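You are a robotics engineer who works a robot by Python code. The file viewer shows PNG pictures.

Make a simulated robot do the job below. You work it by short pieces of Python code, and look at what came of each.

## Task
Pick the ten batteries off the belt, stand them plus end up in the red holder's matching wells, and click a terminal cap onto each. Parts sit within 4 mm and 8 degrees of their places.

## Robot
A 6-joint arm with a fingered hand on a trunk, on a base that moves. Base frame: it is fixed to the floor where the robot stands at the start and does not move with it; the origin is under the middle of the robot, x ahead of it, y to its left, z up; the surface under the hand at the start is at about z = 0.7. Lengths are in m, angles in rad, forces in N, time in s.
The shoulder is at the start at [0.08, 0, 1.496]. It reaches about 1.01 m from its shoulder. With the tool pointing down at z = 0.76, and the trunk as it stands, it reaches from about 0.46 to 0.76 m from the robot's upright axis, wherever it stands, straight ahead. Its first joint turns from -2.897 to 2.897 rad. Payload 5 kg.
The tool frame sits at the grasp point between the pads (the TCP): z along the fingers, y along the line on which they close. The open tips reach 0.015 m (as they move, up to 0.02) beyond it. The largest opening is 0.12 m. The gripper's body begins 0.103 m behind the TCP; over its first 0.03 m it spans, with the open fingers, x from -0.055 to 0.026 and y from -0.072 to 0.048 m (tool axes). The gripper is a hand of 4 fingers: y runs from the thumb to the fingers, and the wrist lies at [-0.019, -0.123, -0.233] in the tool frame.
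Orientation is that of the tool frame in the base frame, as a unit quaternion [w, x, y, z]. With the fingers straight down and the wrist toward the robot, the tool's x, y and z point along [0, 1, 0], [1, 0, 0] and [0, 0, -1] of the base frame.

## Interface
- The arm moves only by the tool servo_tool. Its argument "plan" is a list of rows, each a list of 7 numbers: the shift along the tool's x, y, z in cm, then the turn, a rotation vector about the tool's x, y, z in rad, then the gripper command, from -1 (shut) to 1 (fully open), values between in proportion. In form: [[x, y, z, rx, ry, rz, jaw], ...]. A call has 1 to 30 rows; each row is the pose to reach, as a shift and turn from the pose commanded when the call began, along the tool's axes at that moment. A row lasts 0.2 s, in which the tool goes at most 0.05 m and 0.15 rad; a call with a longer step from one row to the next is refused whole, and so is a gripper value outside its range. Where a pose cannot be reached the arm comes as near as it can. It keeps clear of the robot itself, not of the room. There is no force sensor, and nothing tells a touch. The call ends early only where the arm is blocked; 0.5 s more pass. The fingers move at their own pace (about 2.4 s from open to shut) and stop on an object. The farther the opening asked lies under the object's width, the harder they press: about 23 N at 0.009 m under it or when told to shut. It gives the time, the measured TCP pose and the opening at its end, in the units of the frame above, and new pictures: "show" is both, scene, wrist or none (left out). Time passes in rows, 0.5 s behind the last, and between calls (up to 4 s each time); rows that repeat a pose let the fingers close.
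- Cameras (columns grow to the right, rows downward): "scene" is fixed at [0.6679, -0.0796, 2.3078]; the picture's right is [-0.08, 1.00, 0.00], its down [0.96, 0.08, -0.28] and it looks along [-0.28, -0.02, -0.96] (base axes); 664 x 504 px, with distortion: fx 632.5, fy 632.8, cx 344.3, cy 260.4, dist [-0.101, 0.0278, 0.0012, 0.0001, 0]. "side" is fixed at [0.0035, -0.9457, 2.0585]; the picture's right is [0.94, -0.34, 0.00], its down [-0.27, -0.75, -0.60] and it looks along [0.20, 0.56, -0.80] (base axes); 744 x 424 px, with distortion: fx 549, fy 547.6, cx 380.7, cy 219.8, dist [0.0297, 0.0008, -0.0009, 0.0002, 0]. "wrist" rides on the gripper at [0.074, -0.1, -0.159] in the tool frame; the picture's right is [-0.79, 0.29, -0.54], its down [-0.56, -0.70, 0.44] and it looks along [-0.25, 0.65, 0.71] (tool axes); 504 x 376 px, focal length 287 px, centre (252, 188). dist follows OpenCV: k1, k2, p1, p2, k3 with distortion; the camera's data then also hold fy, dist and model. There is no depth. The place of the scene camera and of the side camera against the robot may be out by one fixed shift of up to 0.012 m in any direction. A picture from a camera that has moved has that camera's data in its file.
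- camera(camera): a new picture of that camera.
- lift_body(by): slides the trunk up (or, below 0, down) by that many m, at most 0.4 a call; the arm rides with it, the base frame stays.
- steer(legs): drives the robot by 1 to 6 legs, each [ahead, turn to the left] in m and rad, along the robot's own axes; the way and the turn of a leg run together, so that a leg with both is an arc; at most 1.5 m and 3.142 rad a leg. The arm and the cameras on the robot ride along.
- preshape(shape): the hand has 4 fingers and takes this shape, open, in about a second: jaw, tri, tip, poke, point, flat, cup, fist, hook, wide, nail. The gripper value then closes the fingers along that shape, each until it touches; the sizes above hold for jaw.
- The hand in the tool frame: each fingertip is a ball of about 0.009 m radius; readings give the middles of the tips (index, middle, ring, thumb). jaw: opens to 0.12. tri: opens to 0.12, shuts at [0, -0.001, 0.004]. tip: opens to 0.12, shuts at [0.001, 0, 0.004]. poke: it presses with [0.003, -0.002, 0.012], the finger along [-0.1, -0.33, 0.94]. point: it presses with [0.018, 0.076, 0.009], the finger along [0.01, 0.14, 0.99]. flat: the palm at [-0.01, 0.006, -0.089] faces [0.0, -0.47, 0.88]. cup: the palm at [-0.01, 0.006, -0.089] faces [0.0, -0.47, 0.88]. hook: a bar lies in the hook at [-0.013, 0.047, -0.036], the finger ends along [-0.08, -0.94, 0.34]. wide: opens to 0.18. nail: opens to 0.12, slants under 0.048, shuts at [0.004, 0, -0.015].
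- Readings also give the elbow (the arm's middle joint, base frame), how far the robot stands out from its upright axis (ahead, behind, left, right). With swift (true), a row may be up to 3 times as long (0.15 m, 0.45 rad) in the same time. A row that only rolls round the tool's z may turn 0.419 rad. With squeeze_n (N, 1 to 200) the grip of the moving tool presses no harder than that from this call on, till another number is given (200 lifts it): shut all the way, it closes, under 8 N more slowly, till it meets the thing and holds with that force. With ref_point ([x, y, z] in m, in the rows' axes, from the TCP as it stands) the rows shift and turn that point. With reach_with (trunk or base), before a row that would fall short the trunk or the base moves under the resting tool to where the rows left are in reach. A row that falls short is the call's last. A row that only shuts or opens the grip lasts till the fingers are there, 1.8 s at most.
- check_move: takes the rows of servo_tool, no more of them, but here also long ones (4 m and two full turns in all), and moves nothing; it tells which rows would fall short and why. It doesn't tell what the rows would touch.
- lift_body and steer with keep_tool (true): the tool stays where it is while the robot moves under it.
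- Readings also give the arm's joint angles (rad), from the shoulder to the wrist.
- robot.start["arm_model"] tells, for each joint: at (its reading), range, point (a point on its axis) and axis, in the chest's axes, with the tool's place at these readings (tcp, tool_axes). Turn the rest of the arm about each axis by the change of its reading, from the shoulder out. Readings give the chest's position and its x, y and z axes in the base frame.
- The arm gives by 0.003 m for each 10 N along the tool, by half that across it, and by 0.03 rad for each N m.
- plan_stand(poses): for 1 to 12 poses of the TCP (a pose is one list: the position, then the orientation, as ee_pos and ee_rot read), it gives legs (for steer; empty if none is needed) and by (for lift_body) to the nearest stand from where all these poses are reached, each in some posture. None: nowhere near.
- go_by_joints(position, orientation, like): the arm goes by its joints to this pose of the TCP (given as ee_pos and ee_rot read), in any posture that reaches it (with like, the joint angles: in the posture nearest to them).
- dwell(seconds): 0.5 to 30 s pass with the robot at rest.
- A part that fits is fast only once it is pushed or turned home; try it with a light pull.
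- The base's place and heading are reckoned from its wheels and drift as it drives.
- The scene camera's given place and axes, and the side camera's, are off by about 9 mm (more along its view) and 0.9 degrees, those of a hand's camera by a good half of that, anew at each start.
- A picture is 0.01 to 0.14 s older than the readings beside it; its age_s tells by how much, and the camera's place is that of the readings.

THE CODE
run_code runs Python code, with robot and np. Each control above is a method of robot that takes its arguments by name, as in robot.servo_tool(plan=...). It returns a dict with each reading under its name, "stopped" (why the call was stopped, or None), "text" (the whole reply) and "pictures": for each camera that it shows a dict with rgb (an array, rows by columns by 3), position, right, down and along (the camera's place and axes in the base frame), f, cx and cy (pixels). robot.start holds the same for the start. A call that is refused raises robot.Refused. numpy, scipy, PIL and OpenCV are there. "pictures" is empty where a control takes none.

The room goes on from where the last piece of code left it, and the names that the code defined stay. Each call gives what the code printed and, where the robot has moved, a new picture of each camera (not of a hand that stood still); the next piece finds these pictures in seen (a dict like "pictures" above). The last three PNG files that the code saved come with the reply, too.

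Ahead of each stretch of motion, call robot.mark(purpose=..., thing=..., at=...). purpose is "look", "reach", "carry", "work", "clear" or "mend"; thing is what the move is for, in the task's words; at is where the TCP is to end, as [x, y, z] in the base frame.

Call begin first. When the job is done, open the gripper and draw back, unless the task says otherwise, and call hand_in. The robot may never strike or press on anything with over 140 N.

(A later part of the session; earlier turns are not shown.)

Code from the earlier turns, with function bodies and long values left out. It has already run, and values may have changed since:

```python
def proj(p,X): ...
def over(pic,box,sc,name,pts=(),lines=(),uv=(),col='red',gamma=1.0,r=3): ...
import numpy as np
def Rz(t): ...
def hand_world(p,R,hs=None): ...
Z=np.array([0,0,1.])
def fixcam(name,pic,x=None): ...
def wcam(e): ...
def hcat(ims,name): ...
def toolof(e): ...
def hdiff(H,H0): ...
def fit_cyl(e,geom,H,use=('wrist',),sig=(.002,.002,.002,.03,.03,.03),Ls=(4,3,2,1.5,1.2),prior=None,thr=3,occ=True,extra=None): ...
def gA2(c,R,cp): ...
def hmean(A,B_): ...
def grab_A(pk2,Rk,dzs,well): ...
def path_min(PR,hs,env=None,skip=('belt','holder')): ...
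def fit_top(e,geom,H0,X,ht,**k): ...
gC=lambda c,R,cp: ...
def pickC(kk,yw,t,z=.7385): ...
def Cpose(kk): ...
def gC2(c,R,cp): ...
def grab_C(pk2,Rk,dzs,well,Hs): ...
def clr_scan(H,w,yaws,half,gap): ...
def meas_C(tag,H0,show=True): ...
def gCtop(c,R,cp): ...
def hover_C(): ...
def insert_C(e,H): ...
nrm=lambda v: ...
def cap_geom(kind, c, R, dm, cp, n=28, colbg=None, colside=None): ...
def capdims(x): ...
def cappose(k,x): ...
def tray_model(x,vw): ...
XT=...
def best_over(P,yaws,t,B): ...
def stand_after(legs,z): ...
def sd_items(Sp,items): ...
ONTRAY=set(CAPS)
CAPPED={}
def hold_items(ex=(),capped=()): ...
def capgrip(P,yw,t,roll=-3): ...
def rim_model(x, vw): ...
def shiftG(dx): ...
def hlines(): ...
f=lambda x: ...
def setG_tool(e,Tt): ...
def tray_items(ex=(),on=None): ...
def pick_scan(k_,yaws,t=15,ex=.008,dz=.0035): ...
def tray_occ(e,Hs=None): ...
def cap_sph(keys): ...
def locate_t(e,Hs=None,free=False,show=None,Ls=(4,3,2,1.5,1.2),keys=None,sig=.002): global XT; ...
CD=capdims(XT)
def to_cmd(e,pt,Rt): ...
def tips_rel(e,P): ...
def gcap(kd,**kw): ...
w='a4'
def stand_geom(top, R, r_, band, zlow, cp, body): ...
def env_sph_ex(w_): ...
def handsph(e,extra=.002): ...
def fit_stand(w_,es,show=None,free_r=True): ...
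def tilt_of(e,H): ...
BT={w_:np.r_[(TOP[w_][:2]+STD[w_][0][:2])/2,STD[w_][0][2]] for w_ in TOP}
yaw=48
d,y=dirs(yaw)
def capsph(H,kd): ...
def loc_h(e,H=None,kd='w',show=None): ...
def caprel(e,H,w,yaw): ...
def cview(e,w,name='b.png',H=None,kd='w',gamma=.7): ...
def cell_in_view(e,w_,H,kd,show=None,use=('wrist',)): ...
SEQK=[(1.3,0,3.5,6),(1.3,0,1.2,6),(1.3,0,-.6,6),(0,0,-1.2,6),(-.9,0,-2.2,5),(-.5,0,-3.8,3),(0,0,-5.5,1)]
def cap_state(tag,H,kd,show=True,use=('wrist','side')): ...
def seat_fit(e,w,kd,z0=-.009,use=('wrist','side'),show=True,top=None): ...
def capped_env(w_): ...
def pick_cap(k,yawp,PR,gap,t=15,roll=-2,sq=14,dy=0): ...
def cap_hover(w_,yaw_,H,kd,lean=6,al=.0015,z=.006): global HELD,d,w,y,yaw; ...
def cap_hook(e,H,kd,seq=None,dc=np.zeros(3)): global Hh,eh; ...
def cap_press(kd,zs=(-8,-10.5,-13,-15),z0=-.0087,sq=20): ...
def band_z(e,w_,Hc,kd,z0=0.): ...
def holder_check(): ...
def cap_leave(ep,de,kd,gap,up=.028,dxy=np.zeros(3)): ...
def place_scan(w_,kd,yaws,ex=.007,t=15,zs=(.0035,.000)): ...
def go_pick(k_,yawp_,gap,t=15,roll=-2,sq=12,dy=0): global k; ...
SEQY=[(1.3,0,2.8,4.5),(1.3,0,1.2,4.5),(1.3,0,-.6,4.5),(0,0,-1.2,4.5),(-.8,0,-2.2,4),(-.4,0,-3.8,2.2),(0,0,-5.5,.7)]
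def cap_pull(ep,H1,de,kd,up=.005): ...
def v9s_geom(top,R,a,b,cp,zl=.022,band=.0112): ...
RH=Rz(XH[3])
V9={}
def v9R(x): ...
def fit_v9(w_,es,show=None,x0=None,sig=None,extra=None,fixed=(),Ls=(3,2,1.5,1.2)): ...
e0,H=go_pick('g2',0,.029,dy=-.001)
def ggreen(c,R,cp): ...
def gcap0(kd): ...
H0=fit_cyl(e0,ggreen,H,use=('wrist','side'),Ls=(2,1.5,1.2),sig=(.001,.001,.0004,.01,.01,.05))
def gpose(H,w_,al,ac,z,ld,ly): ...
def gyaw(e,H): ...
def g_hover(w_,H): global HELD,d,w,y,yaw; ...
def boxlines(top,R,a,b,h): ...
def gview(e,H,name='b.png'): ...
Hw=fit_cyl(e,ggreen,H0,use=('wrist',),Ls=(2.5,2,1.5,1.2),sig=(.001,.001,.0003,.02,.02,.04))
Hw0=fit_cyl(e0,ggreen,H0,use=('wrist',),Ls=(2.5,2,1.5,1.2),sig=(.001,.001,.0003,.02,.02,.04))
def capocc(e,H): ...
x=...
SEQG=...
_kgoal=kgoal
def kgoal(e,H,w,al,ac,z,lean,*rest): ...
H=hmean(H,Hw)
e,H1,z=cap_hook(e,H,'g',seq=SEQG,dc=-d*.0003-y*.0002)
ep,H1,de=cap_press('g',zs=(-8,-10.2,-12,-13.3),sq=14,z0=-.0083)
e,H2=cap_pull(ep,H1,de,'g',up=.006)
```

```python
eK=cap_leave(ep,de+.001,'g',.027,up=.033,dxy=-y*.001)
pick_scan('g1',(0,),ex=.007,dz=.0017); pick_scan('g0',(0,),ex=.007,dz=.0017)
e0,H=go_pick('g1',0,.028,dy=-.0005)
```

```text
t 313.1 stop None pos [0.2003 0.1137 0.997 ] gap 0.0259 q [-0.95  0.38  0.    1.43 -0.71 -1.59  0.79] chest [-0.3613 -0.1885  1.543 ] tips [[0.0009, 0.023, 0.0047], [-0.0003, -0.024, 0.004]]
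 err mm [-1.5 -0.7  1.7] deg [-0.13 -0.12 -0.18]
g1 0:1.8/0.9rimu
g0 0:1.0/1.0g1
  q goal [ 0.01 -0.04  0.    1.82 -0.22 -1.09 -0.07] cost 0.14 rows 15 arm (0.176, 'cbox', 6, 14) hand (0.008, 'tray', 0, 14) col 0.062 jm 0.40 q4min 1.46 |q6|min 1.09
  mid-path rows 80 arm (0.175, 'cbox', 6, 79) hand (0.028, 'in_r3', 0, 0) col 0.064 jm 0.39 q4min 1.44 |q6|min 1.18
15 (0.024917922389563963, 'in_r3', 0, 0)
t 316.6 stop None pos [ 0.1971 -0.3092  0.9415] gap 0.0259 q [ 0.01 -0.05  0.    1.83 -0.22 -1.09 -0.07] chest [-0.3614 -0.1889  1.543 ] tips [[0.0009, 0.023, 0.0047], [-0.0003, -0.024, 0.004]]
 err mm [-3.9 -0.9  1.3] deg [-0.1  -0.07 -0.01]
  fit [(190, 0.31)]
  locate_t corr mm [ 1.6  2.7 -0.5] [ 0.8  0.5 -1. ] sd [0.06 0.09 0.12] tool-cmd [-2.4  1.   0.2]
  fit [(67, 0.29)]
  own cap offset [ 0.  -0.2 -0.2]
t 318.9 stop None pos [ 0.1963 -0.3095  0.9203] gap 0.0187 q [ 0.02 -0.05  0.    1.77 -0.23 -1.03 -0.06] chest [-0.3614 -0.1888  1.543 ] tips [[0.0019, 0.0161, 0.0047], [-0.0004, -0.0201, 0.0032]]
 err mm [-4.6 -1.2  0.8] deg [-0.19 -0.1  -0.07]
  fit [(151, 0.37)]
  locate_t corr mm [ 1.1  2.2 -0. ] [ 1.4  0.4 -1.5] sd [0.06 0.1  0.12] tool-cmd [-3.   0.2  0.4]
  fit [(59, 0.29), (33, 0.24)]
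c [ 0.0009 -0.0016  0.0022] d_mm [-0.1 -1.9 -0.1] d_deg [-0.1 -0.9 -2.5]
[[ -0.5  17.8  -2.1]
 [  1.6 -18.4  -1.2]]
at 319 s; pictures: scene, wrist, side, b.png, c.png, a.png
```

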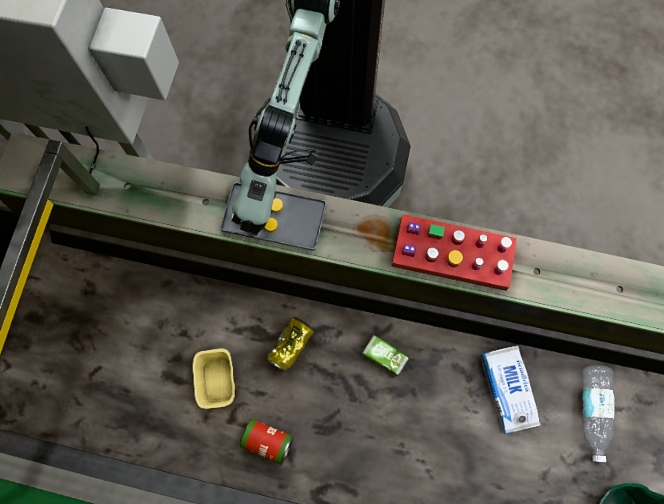

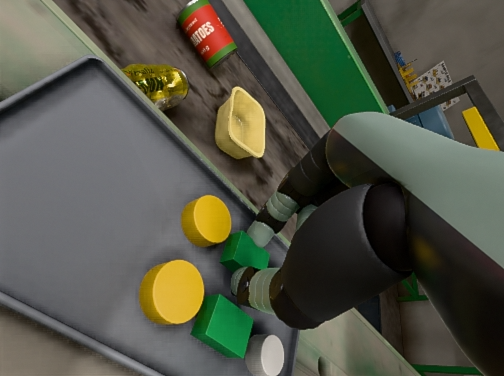

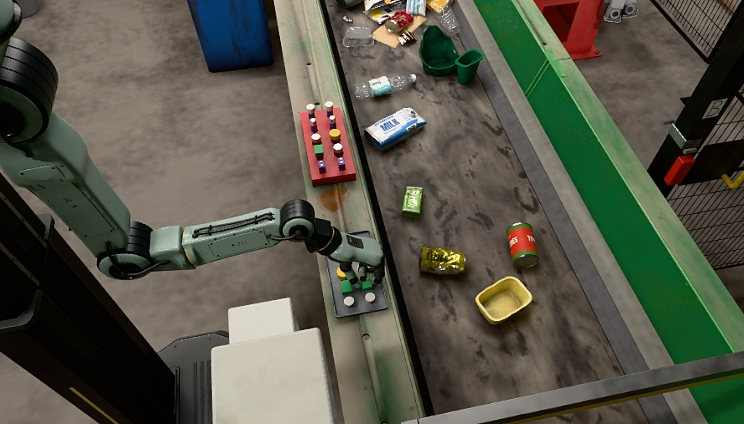

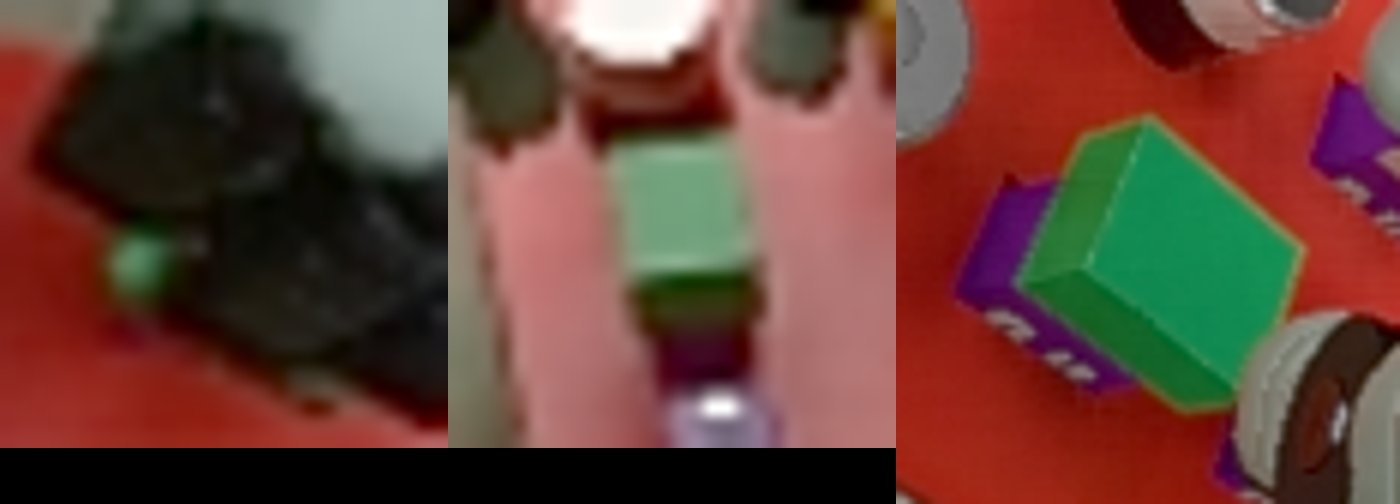

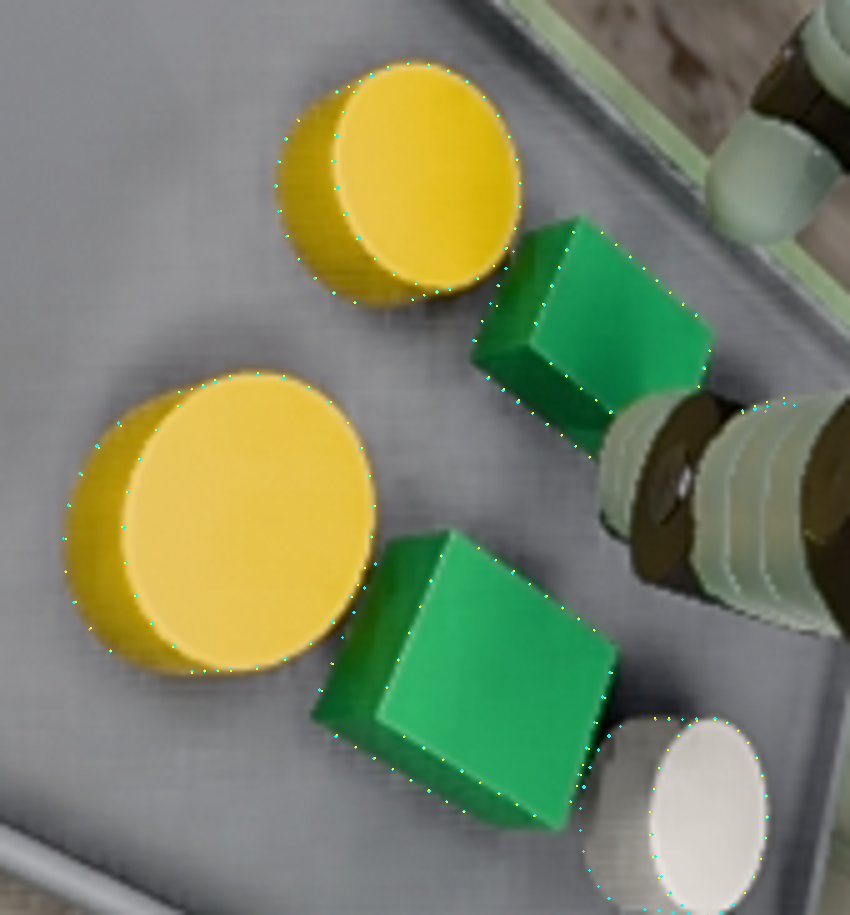

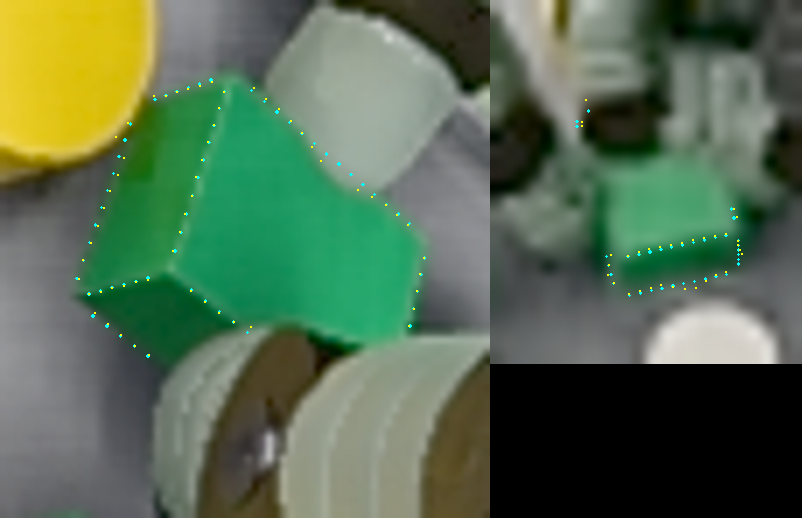

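```python
def g_refine(e,H,H0):
    Hw=fit_cyl(e,ggreen,H0,use=('wrist',),Ls=(2.5,2,1.5,1.2),sig=(.001,.001,.0004,.02,.02,.04)); print(caprel(e,Hw,w,yaw))
    x=fit_v9(w,(e,),None,x0=np.r_[BT[w],0,0,V9[w],.0083,.0129,.0116],sig=[.001,.001,.0003,.01,.01,.01,0,0,.0003],extra=capocc(e,H),fixed=(fixcam('side',e['side']),)); print(' block shift',np.round(1000*np.array([d,y,Z])@(x[:3]-BT[w]),1))
    gview(e,H); return hmean(H,Hw),(x[:3]-BT[w])*[.5,.5,0]
H0=H; e,H=g_hover('r1',H0); H,dc=g_refine(e,H,H0)
```

```text
q goal [-0.87  0.18  0.    1.64 -0.69 -1.43  0.82] cost 0.11 rows 16 arm (0.175, 'cbox', 6, 0) hand (-0.021, 'tray', 54, 0) col 0.062 jm 0.52 q4min 1.64 |q6|min 1.05
  mid-path rows 80 arm (0.175, 'cbox', 6, 0) hand (0.006, 'tray', 54, 0) col 0.063 jm 0.51 q4min 1.71 |q6|min 1.12
16 (0.018965658626421755, 'in_r1', 54, 9)
t 322.5 stop None pos [0.1932 0.0587 0.9774] gap 0.0182 q [-0.88  0.18  0.    1.64 -0.7  -1.44  0.83] chest [-0.3612 -0.1887  1.543 ] tips [[0.0019, 0.0161, 0.0047], [0.0013, -0.0203, 0.0026]]
 err mm [-1.6 -1.2  0.4] deg [-0.15  0.03 -0.12]
  locate n 132 corr mm [-0.5  1.   0.7] [ 2.1 -1.1 -0.4] sd [0.09 0.27 0.28] tool-cmd [-1.3  0.2  0.7]
  fit [(59, 0.21), (45, 0.27)]
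c [ 0.0012 -0.0016  0.0024] d_mm [0.3 0.1 0.2] d_deg [-0.4  2.3  1.5]
rim along,across,z mm [ 0.3 -1.1  6.9] lean [ 6.2 -5.9] yaw -1.2 | rim along,across,z mm [ 1.1 -1.4  7.1] lean [ 3.9 -5. ] yaw 0.2
  fit [(59, 0.21)]
rim along,across,z mm [ 0.1 -1.3  7.1] lean [ 6.3 -5.9]
  fit [(24, 0.05), (0, 0)]
r1 top [-1.3  0.3 24.1] lean [-0.1 -0.1] yaw 0.7 [ 8.3  12.9  11.67] sd [0.23 0.26 0.28]
 block shift [-0.1 -0.5 -0.1]
at 322 s; pictures: scene, wrist, side, c.png, a.png, b.png
```

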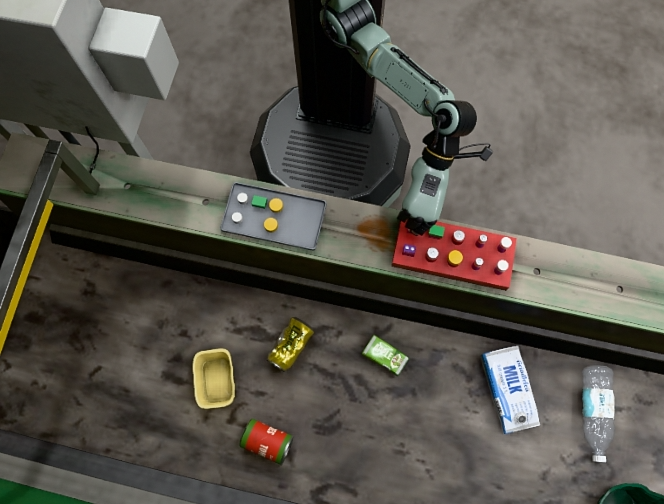

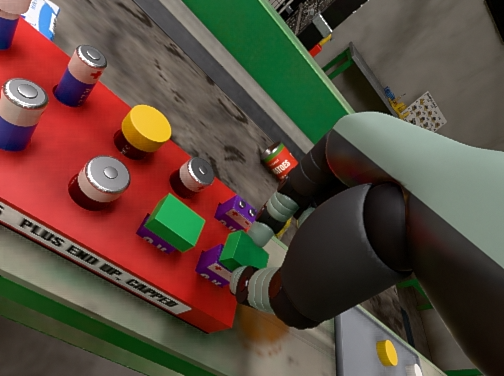

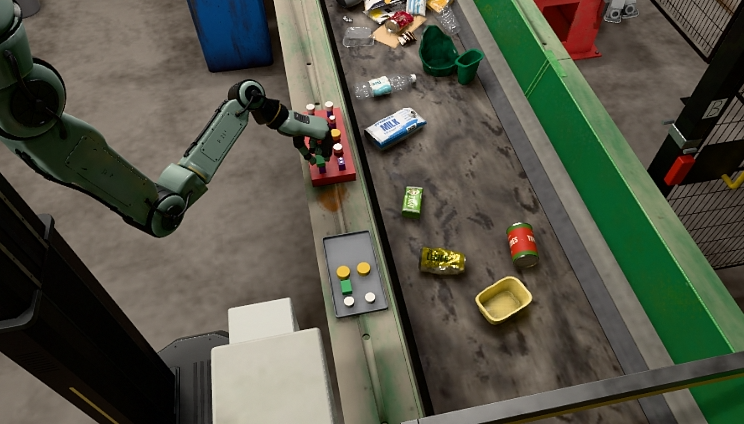

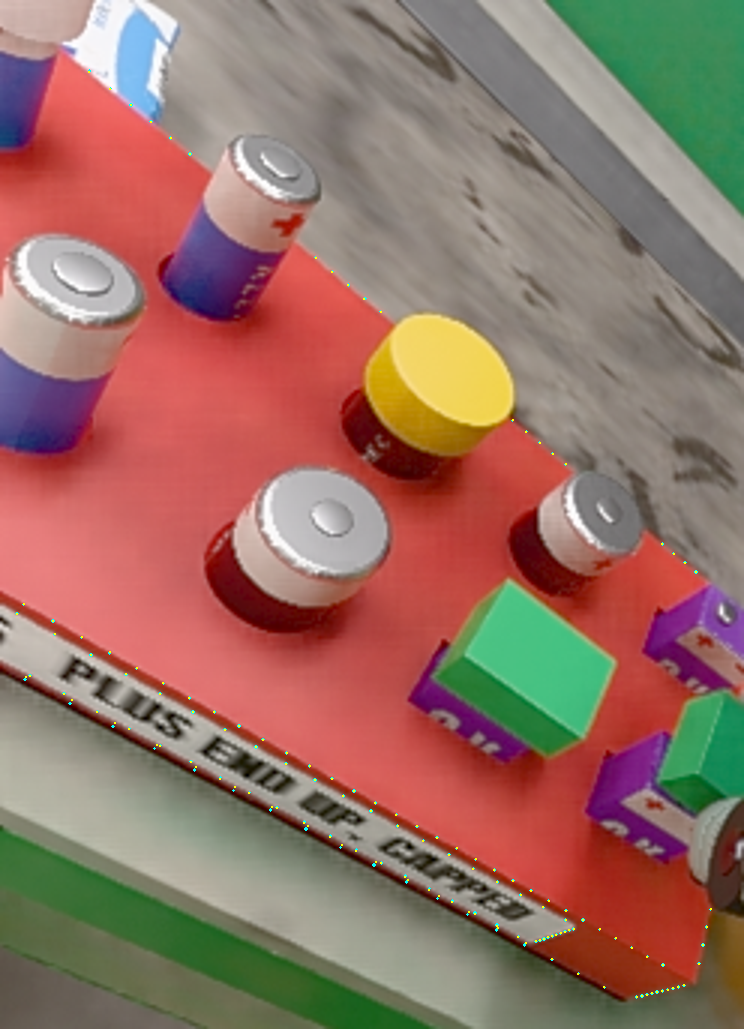

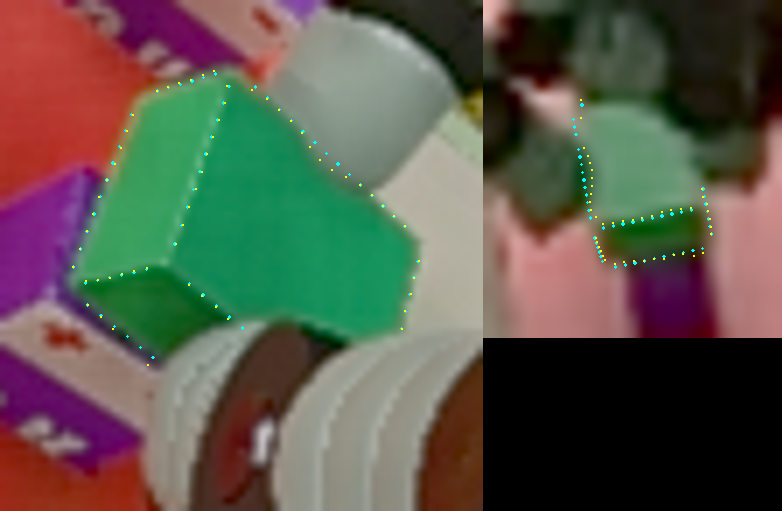

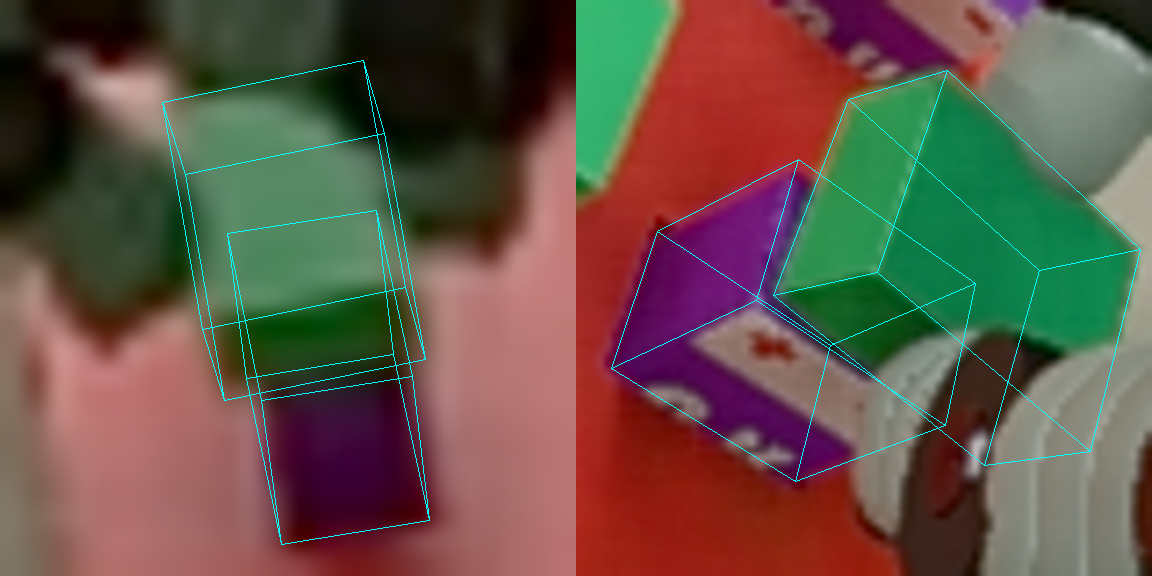

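```python
e,H1,z=cap_hook(e,H,'g',seq=SEQG,dc=dc); print(z,gyaw(e,H1))
if z<-.0040:
    ep,H1,de=cap_press('g',zs=(-8,-10.2,-12,-13.3),sq=14,z0=-.0083)
    e,H2=cap_pull(ep,H1,de,'g',up=.006)
```

```text
t 324.3 stop None pos [0.1956 0.0598 0.9648] gap 0.0182 q [-0.87  0.24  0.    1.54 -0.68 -1.49  0.74] chest [-0.3611 -0.1886  1.543 ] tips [[0.0019, 0.0161, 0.0047], [0.0013, -0.0203, 0.0026]]
 err mm [-1.8 -1.7  0.2] deg [-0.01 -0.1  -0.2 ]
  locate n 128 corr mm [-0.   0.3 -0.1] [ 0.2 -0.4 -0.3] sd [0.08 0.29 0.26] tool-cmd [-1.  -0.3 -0.1]
  fit [(59, 0.31), (48, 0.15)]
c [ 0.0011 -0.0014  0.0027] d_mm [-0.1  0.2  0.3] d_deg [ 0.7 -0.4 -0.1]
rim along,across,z mm [ 0.8  0.3 -6.6] lean [ 0.3 -0.1] | rim along,across,z mm [ 0.5  0.3 -6.3] lean [ 0.8 -0.8]
-0.006569065177970734 0.3920668745870676
t 325.5 stop None pos [0.1968 0.0609 0.9611] gap 0.0176 q [-0.87  0.25  0.    1.51 -0.67 -1.48  0.74] chest [-0.3624 -0.1895  1.5433] tips [[0.002, 0.0174, 0.0049], [-0.0007, -0.0192, 0.0029]]
 err mm [-0.9 -0.7  4.3] deg [ 0.18 -0.45 -0.11]
  locate n 127 corr mm [-0.   1.4  0. ] [ 0.  -1.2  0.9] sd [0.08 0.3  0.26] tool-cmd [-1.   0.5  4.4]
  fit [(51, 0.19), (48, 0.13)]
  seat: rim along,across,z mm [ 0.6  1.  -8.3] lean [-1.3  1. ] in hand [ 0.0003 -0.0007  0.0013]
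  deflection mm 3.8
t 326.6 stop None pos [0.1956 0.0602 0.9662] gap 0.0182 q [-0.87  0.25  0.    1.53 -0.67 -1.5   0.73] chest [-0.3605 -0.1888  1.5425] tips [[0.002, 0.0174, 0.0049], [0.0012, -0.0204, 0.0032]]
 err mm [-2.1 -1.4 -0.3] deg [ 0.03 -0.13 -0.24]
  locate n 128 corr mm [0.8 2.  0.5] [ 1.4 -1.8 -0.1] sd [0.08 0.29 0.26] tool-cmd [-0.7 -0.2  0.2]
  fit [(62, 0.3), (50, 0.22)]
  pull c [ 0.0017 -0.001   0.0026] d_mm [ 1.4 -0.2  1.3] d_deg [0.4 0.4 4.3] rim along,across,z mm [ 0.2  1.2 -4.4] lean [-0.8  0.4]
at 327 s; pictures: scene, wrist, side, a.png, b.png
```

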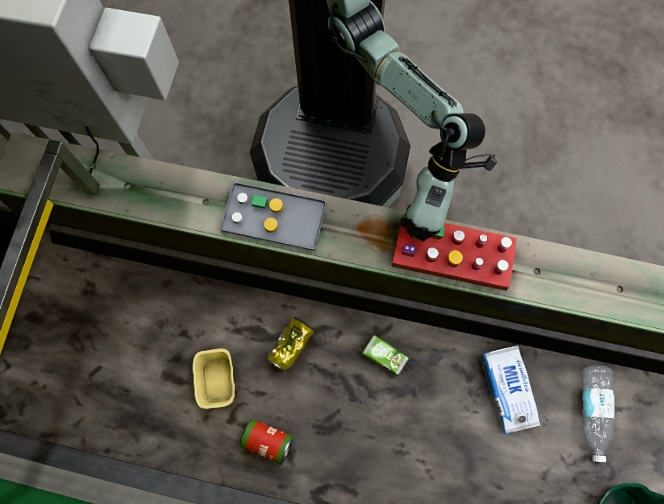

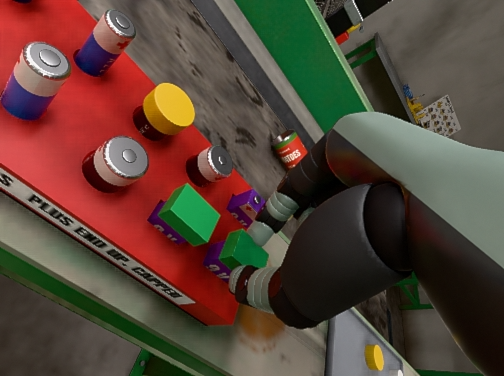

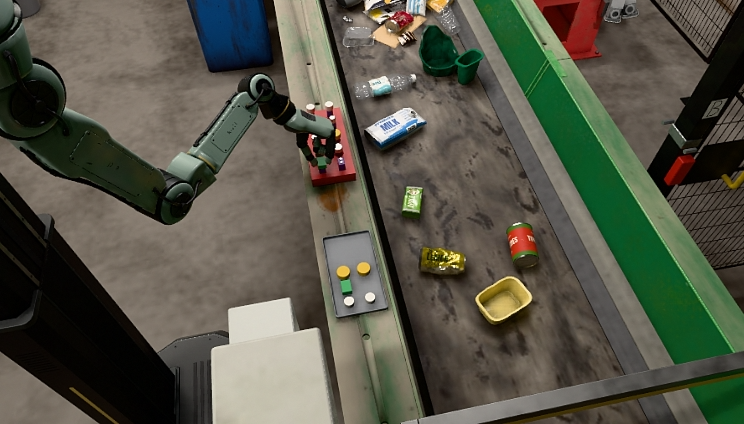

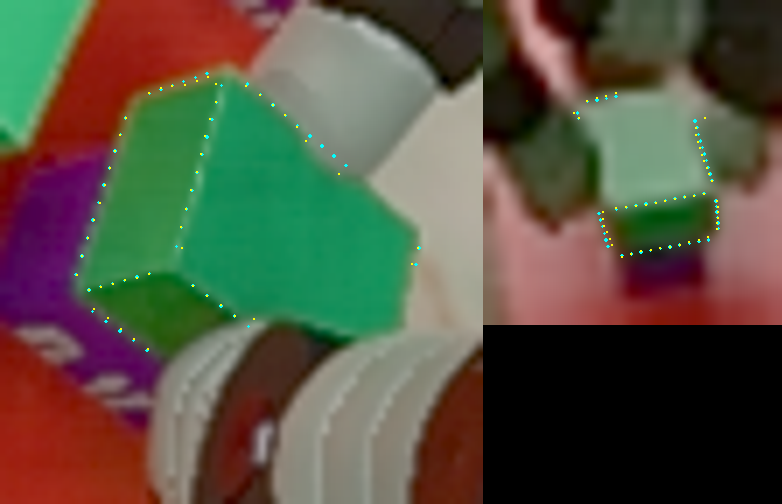

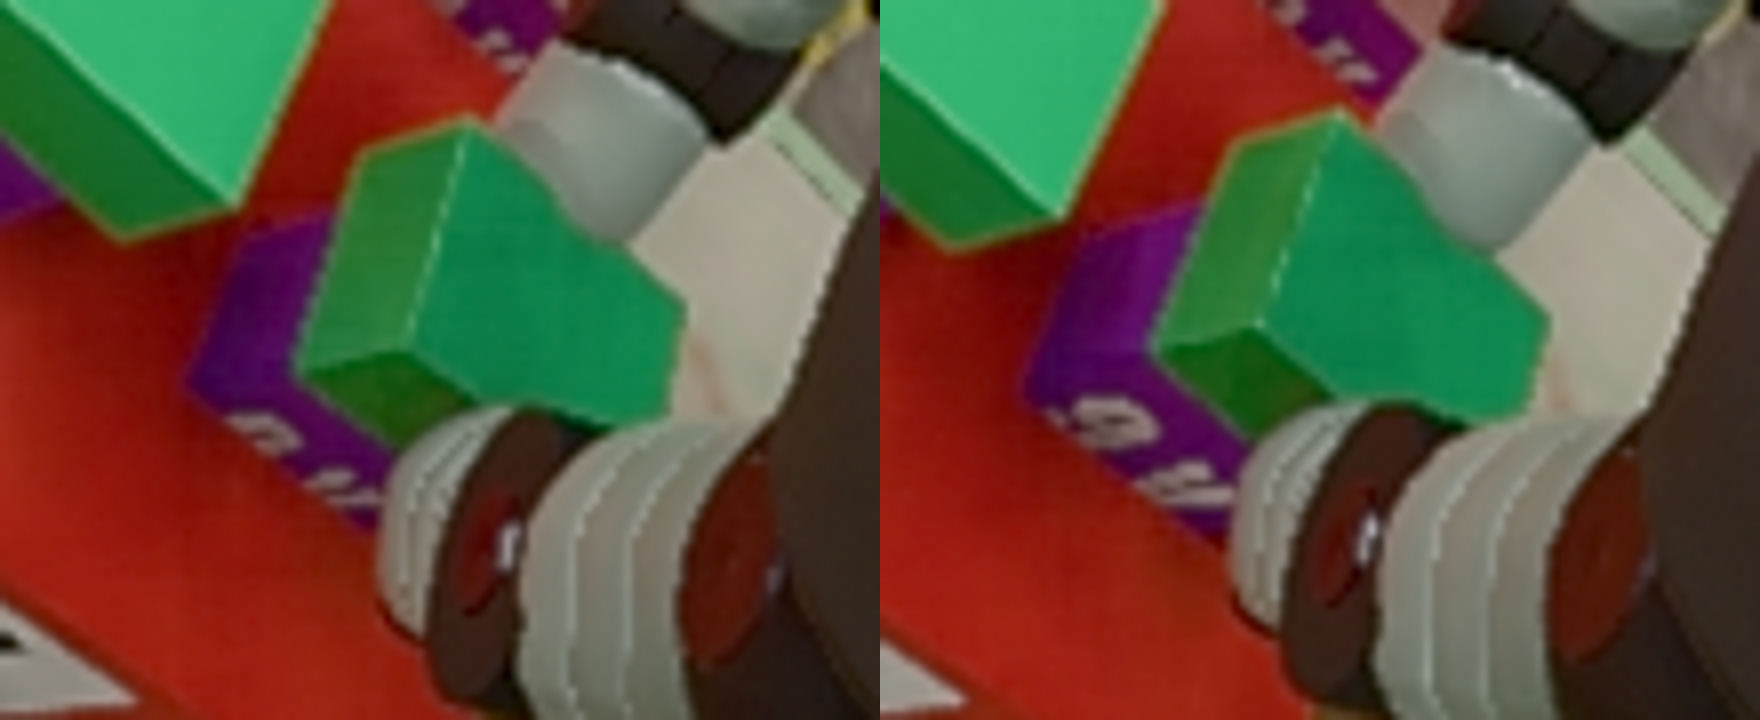

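```python
eK=cap_leave(ep,de+.001,'g',.028,up=.033,dxy=-y*.001)
print(ONTRAY, CAPPED)
```

```text
t 329.1 stop None pos [0.1959 0.0602 0.9931] gap 0.0275 q [-0.87  0.26  0.    1.6  -0.67 -1.56  0.68] chest [-0.3607 -0.1888  1.5425] tips [[0.0006, 0.0241, 0.0055], [0.0014, -0.0247, 0.0029]]
 err mm [-0.8 -1.6 -1.4] deg [ 0.29 -0.03 -0.01]
{'w0', 'w2', 'y0', 'y2', 'g0'} {'a4': True, 'a3': True, 'c3': True, 'r3': True, 'r1': True}
at 329 s; pictures: scene, wrist, side, b.png
```

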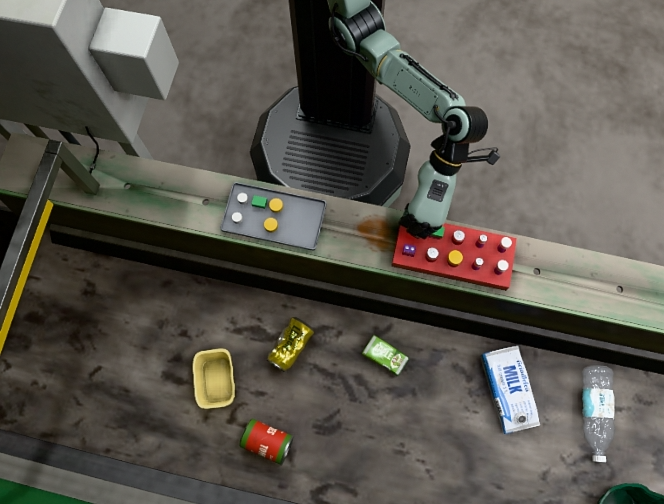

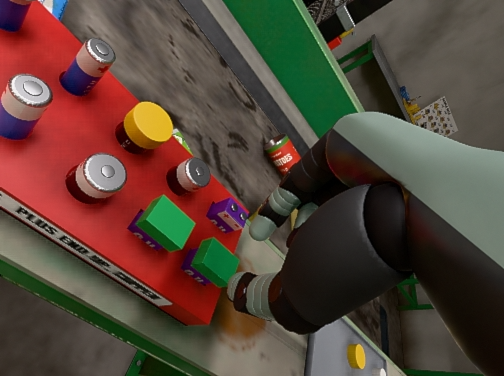

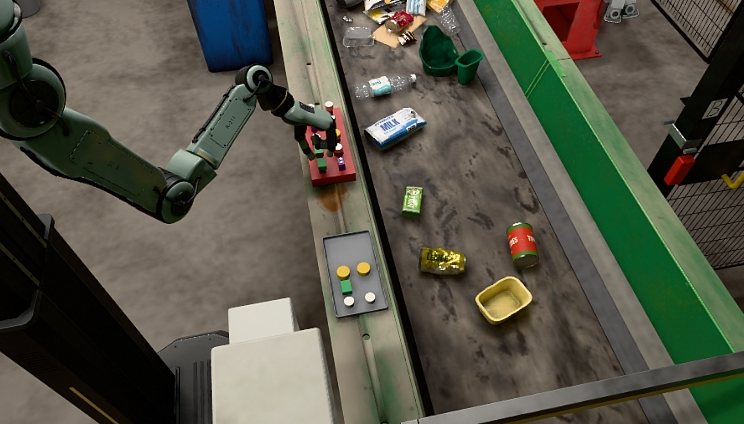

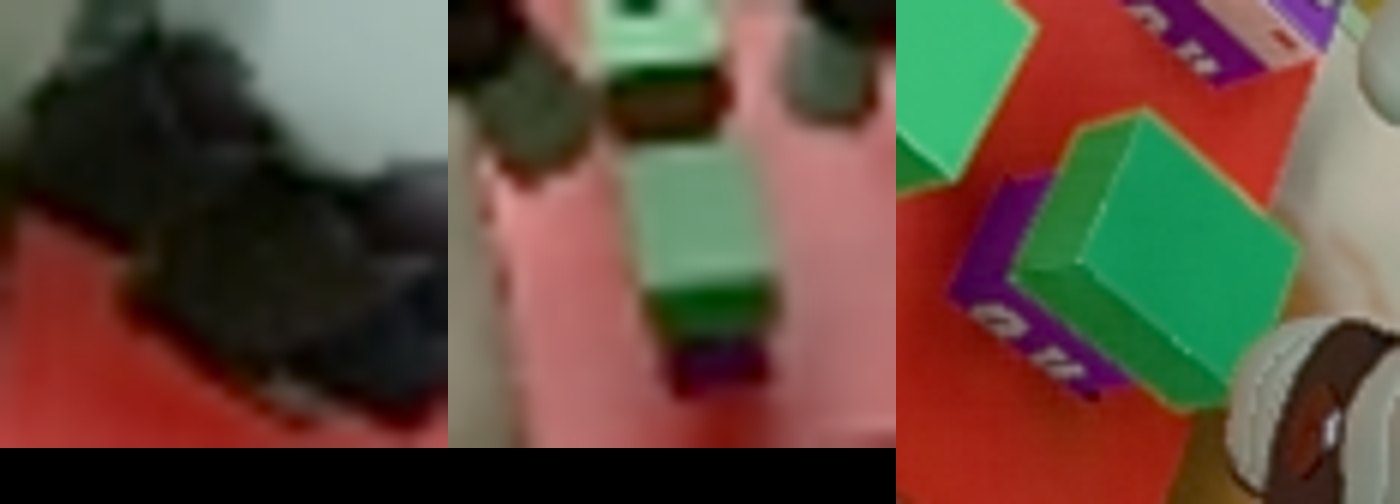

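```python
print(SEQG,SEQY,SEQK)
for k_ in sorted(ONTRAY): print(k_,np.round(cappose(k_,XT)[0],4))
pick_scan('g0',[-10,0,10],dz=.0017,ex=.007)
```

```text
[(1.2, -1.2, 4, 4, -5), (1.2, -1.2, 1.8, 4, -5), (1.2, -1.2, 0, 4, -5), (0, 0, -0.4, 4, -5), (-0.7, 0.7, -1.4, 3.5, -4.2), (-0.4, 0.4, -3.3, 2, -2.5), (0, 0, -5.5, 0.6, -0.8)] [(1.3, 0, 2.8, 4.5), (1.3, 0, 1.2, 4.5), (1.3, 0, -0.6, 4.5), (0, 0, -1.2, 4.5), (-0.8, 0, -2.2, 4), (-0.4, 0, -3.8, 2.2), (0, 0, -5.5, 0.7)] [(1.3, 0, 3.5, 6), (1.3, 0, 1.2, 6), (1.3, 0, -0.6, 6), (0, 0, -1.2, 6), (-0.9, 0, -2.2, 5), (-0.5, 0, -3.8, 3), (0, 0, -5.5, 1)]
g0 [ 0.1412 -0.3061  0.9175]
w0 [ 0.1356 -0.3466  0.9175]
w2 [ 0.1851 -0.3534  0.9175]
y0 [ 0.1468 -0.2655  0.9175]
y2 [ 0.1963 -0.2723  0.9175]
g0 -10:1.2/1.9rimu 0:1.0/1.7rimu 10:1.0/2.2rimu
at 329 s; pictures: none, as the robot has not moved
```

```python
e0,H=go_pick('g0',0,.028,dy=-.0002)
```

```text
q goal [ 0.02 -0.16  0.    1.94 -0.22 -1.09 -0.08] cost 0.11 rows 13 arm (0.174, 'cbox', 6, 12) hand (0.008, 'tray', 0, 12) col 0.036 jm 0.43 q4min 1.62 |q6|min 1.09
  mid-path rows 80 arm (0.174, 'cbox', 6, 79) hand (0.026, 'in_r1', 0, 0) col 0.039 jm 0.42 q4min 1.61 |q6|min 1.18
13 (0.024135116296639423, 'in_r1', 0, 0)
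t 332.1 stop None pos [ 0.1482 -0.3022  0.9424] gap 0.0275 q [ 0.01 -0.17  0.    1.95 -0.22 -1.09 -0.07] chest [-0.3607 -0.189   1.5425] tips [[0.0006, 0.0241, 0.0055], [0.0014, -0.0247, 0.0029]]
 err mm [-3.3 -0.7  2.2] deg [-0.1  -0.09 -0.17]
  fit [(143, 0.26)]
  locate_t corr mm [ 0.4  2.3 -0.2] [ 1.2 -0.1 -0.5] sd [0.14 0.14 0.23] tool-cmd [-2.8  1.2  1.8]
  fit [(70, 0.23)]
  own cap offset [ 0.1 -0.3 -0.1]
t 334.5 stop None pos [ 0.1484 -0.3026  0.9198] gap 0.0166 q [ 0.02 -0.17  0.    1.89 -0.23 -1.03 -0.06] chest [-0.3628 -0.1879  1.5427] tips [[0.0029, 0.0165, 0.0051], [-0.0011, -0.0189, 0.0044]]
 err mm [-3.7 -0.8  1.8] deg [-0.07 -0.07 -0.3 ]
  fit [(87, 0.26)]
  locate_t corr mm [0.3 3.  0.1] [ 0.5 -0.  -0.8] sd [0.22 0.18 0.28] tool-cmd [-3.2  1.3  1.9]
  fit [(56, 0.27), (29, 0.25)]
c [-0.0002 -0.0018  0.0028] d_mm [-0.3 -1.4  0.3] d_deg [-0.  -0.5 -5.5]
[[ -2.5  18.3  -2.4]
 [  1.4 -17.1  -1.9]]
at 335 s; pictures: scene, wrist, side, c.png, a.png
```

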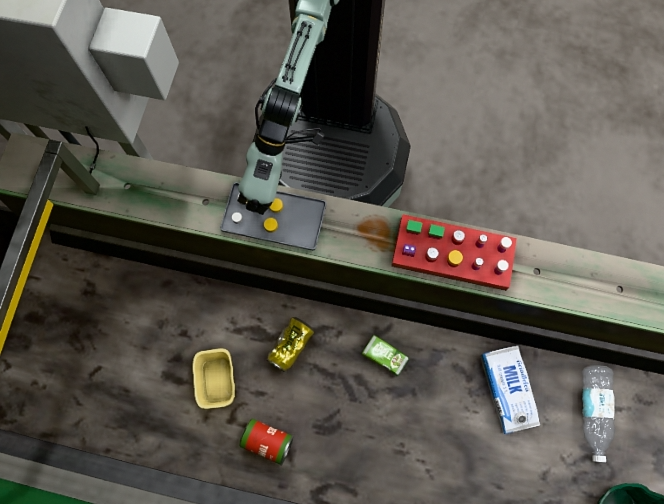

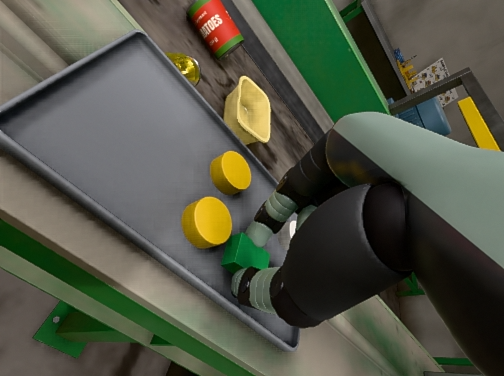

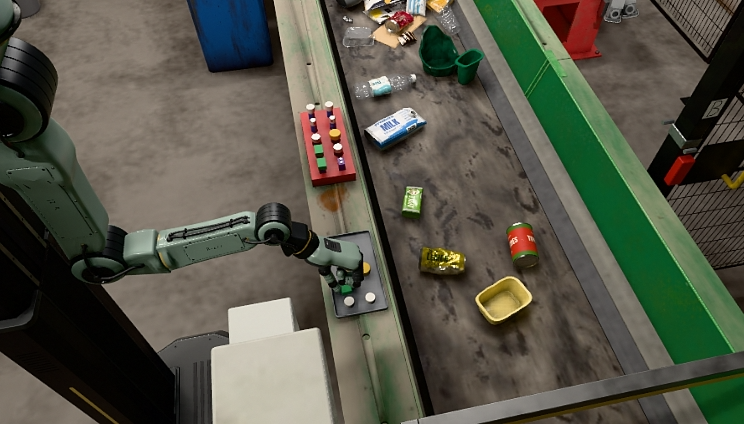

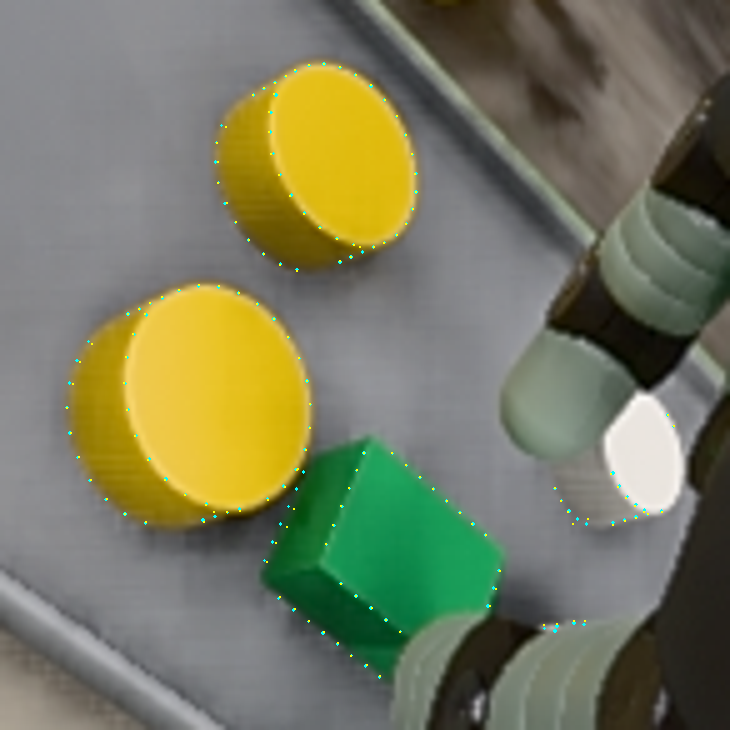

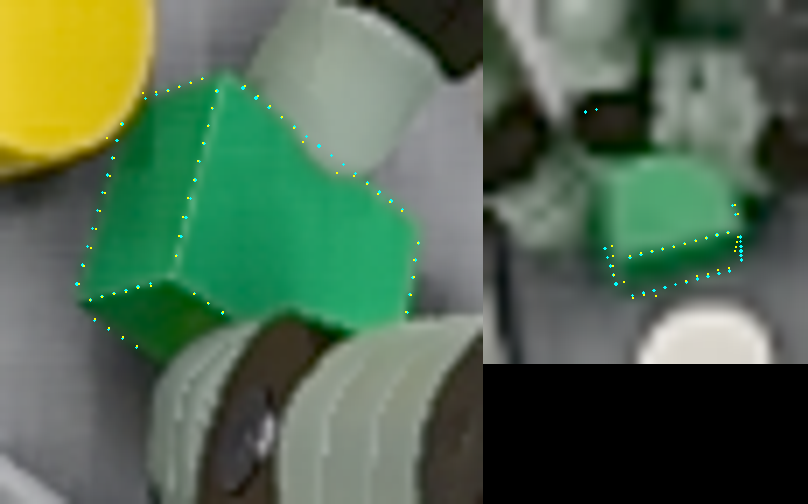

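```python
H0=H; e,H=g_hover('r2',H0); H,dc=g_refine(e,H,H0); print(dc)
```

```text
q goal [-0.8   0.29  0.    1.49 -0.71 -1.39  0.85] cost 0.12 rows 16 arm (0.174, 'cbox', 6, 0) hand (-0.023, 'tray', 54, 0) col 0.036 jm 0.56 q4min 1.49 |q6|min 1.04
  mid-path rows 80 arm (0.173, 'cbox', 6, 0) hand (0.004, 'tray', 54, 0) col 0.037 jm 0.55 q4min 1.56 |q6|min 1.12
16 (0.018812396603337455, 'in_r2', 54, 9)
t 338.4 stop None pos [0.247  0.0517 0.9772] gap 0.0162 q [-0.8   0.28  0.    1.49 -0.7  -1.39  0.85] chest [-0.3611 -0.1884  1.5423] tips [[0.0012, 0.017, 0.0049], [0.0002, -0.0205, 0.0047]]
 err mm [-1.2 -1.2 -0.2] deg [-0.07  0.06  0.17]
  locate n 27 corr mm [0.1 0.9 0.6] [ 0.5 -1.   0.2] sd [0.16 0.5  0.22] tool-cmd [-0.7  0.   0.6]
  fit [(59, 0.22), (47, 0.25)]
c [-0.0005 -0.0012  0.0032] d_mm [-0.3  0.6  0.3] d_deg [0.4 1.6 3.6]
rim along,across,z mm [ 1.3 -0.1  6.9] lean [ 5.7 -5.7] yaw -3.9 | rim along,across,z mm [ 1.3 -0.8  7. ] lean [ 4. -5.] yaw -0.4
  fit [(58, 0.2)]
rim along,across,z mm [ 1.1 -0.3  7. ] lean [ 5.8 -5.8]
  fit [(29, 0.14), (0, 0)]
r2 top [-1.3 -0.2 24. ] lean [-0.   0.9] yaw -0.4 [ 8.3  12.9  11.08] sd [0.22 0.23 0.28]
 block shift [-0.3 -0.3 -0.2]
[-0.0001  0.0002 -0.    ]
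at 338 s; pictures: scene, wrist, side, c.png, a.png, b.png
```

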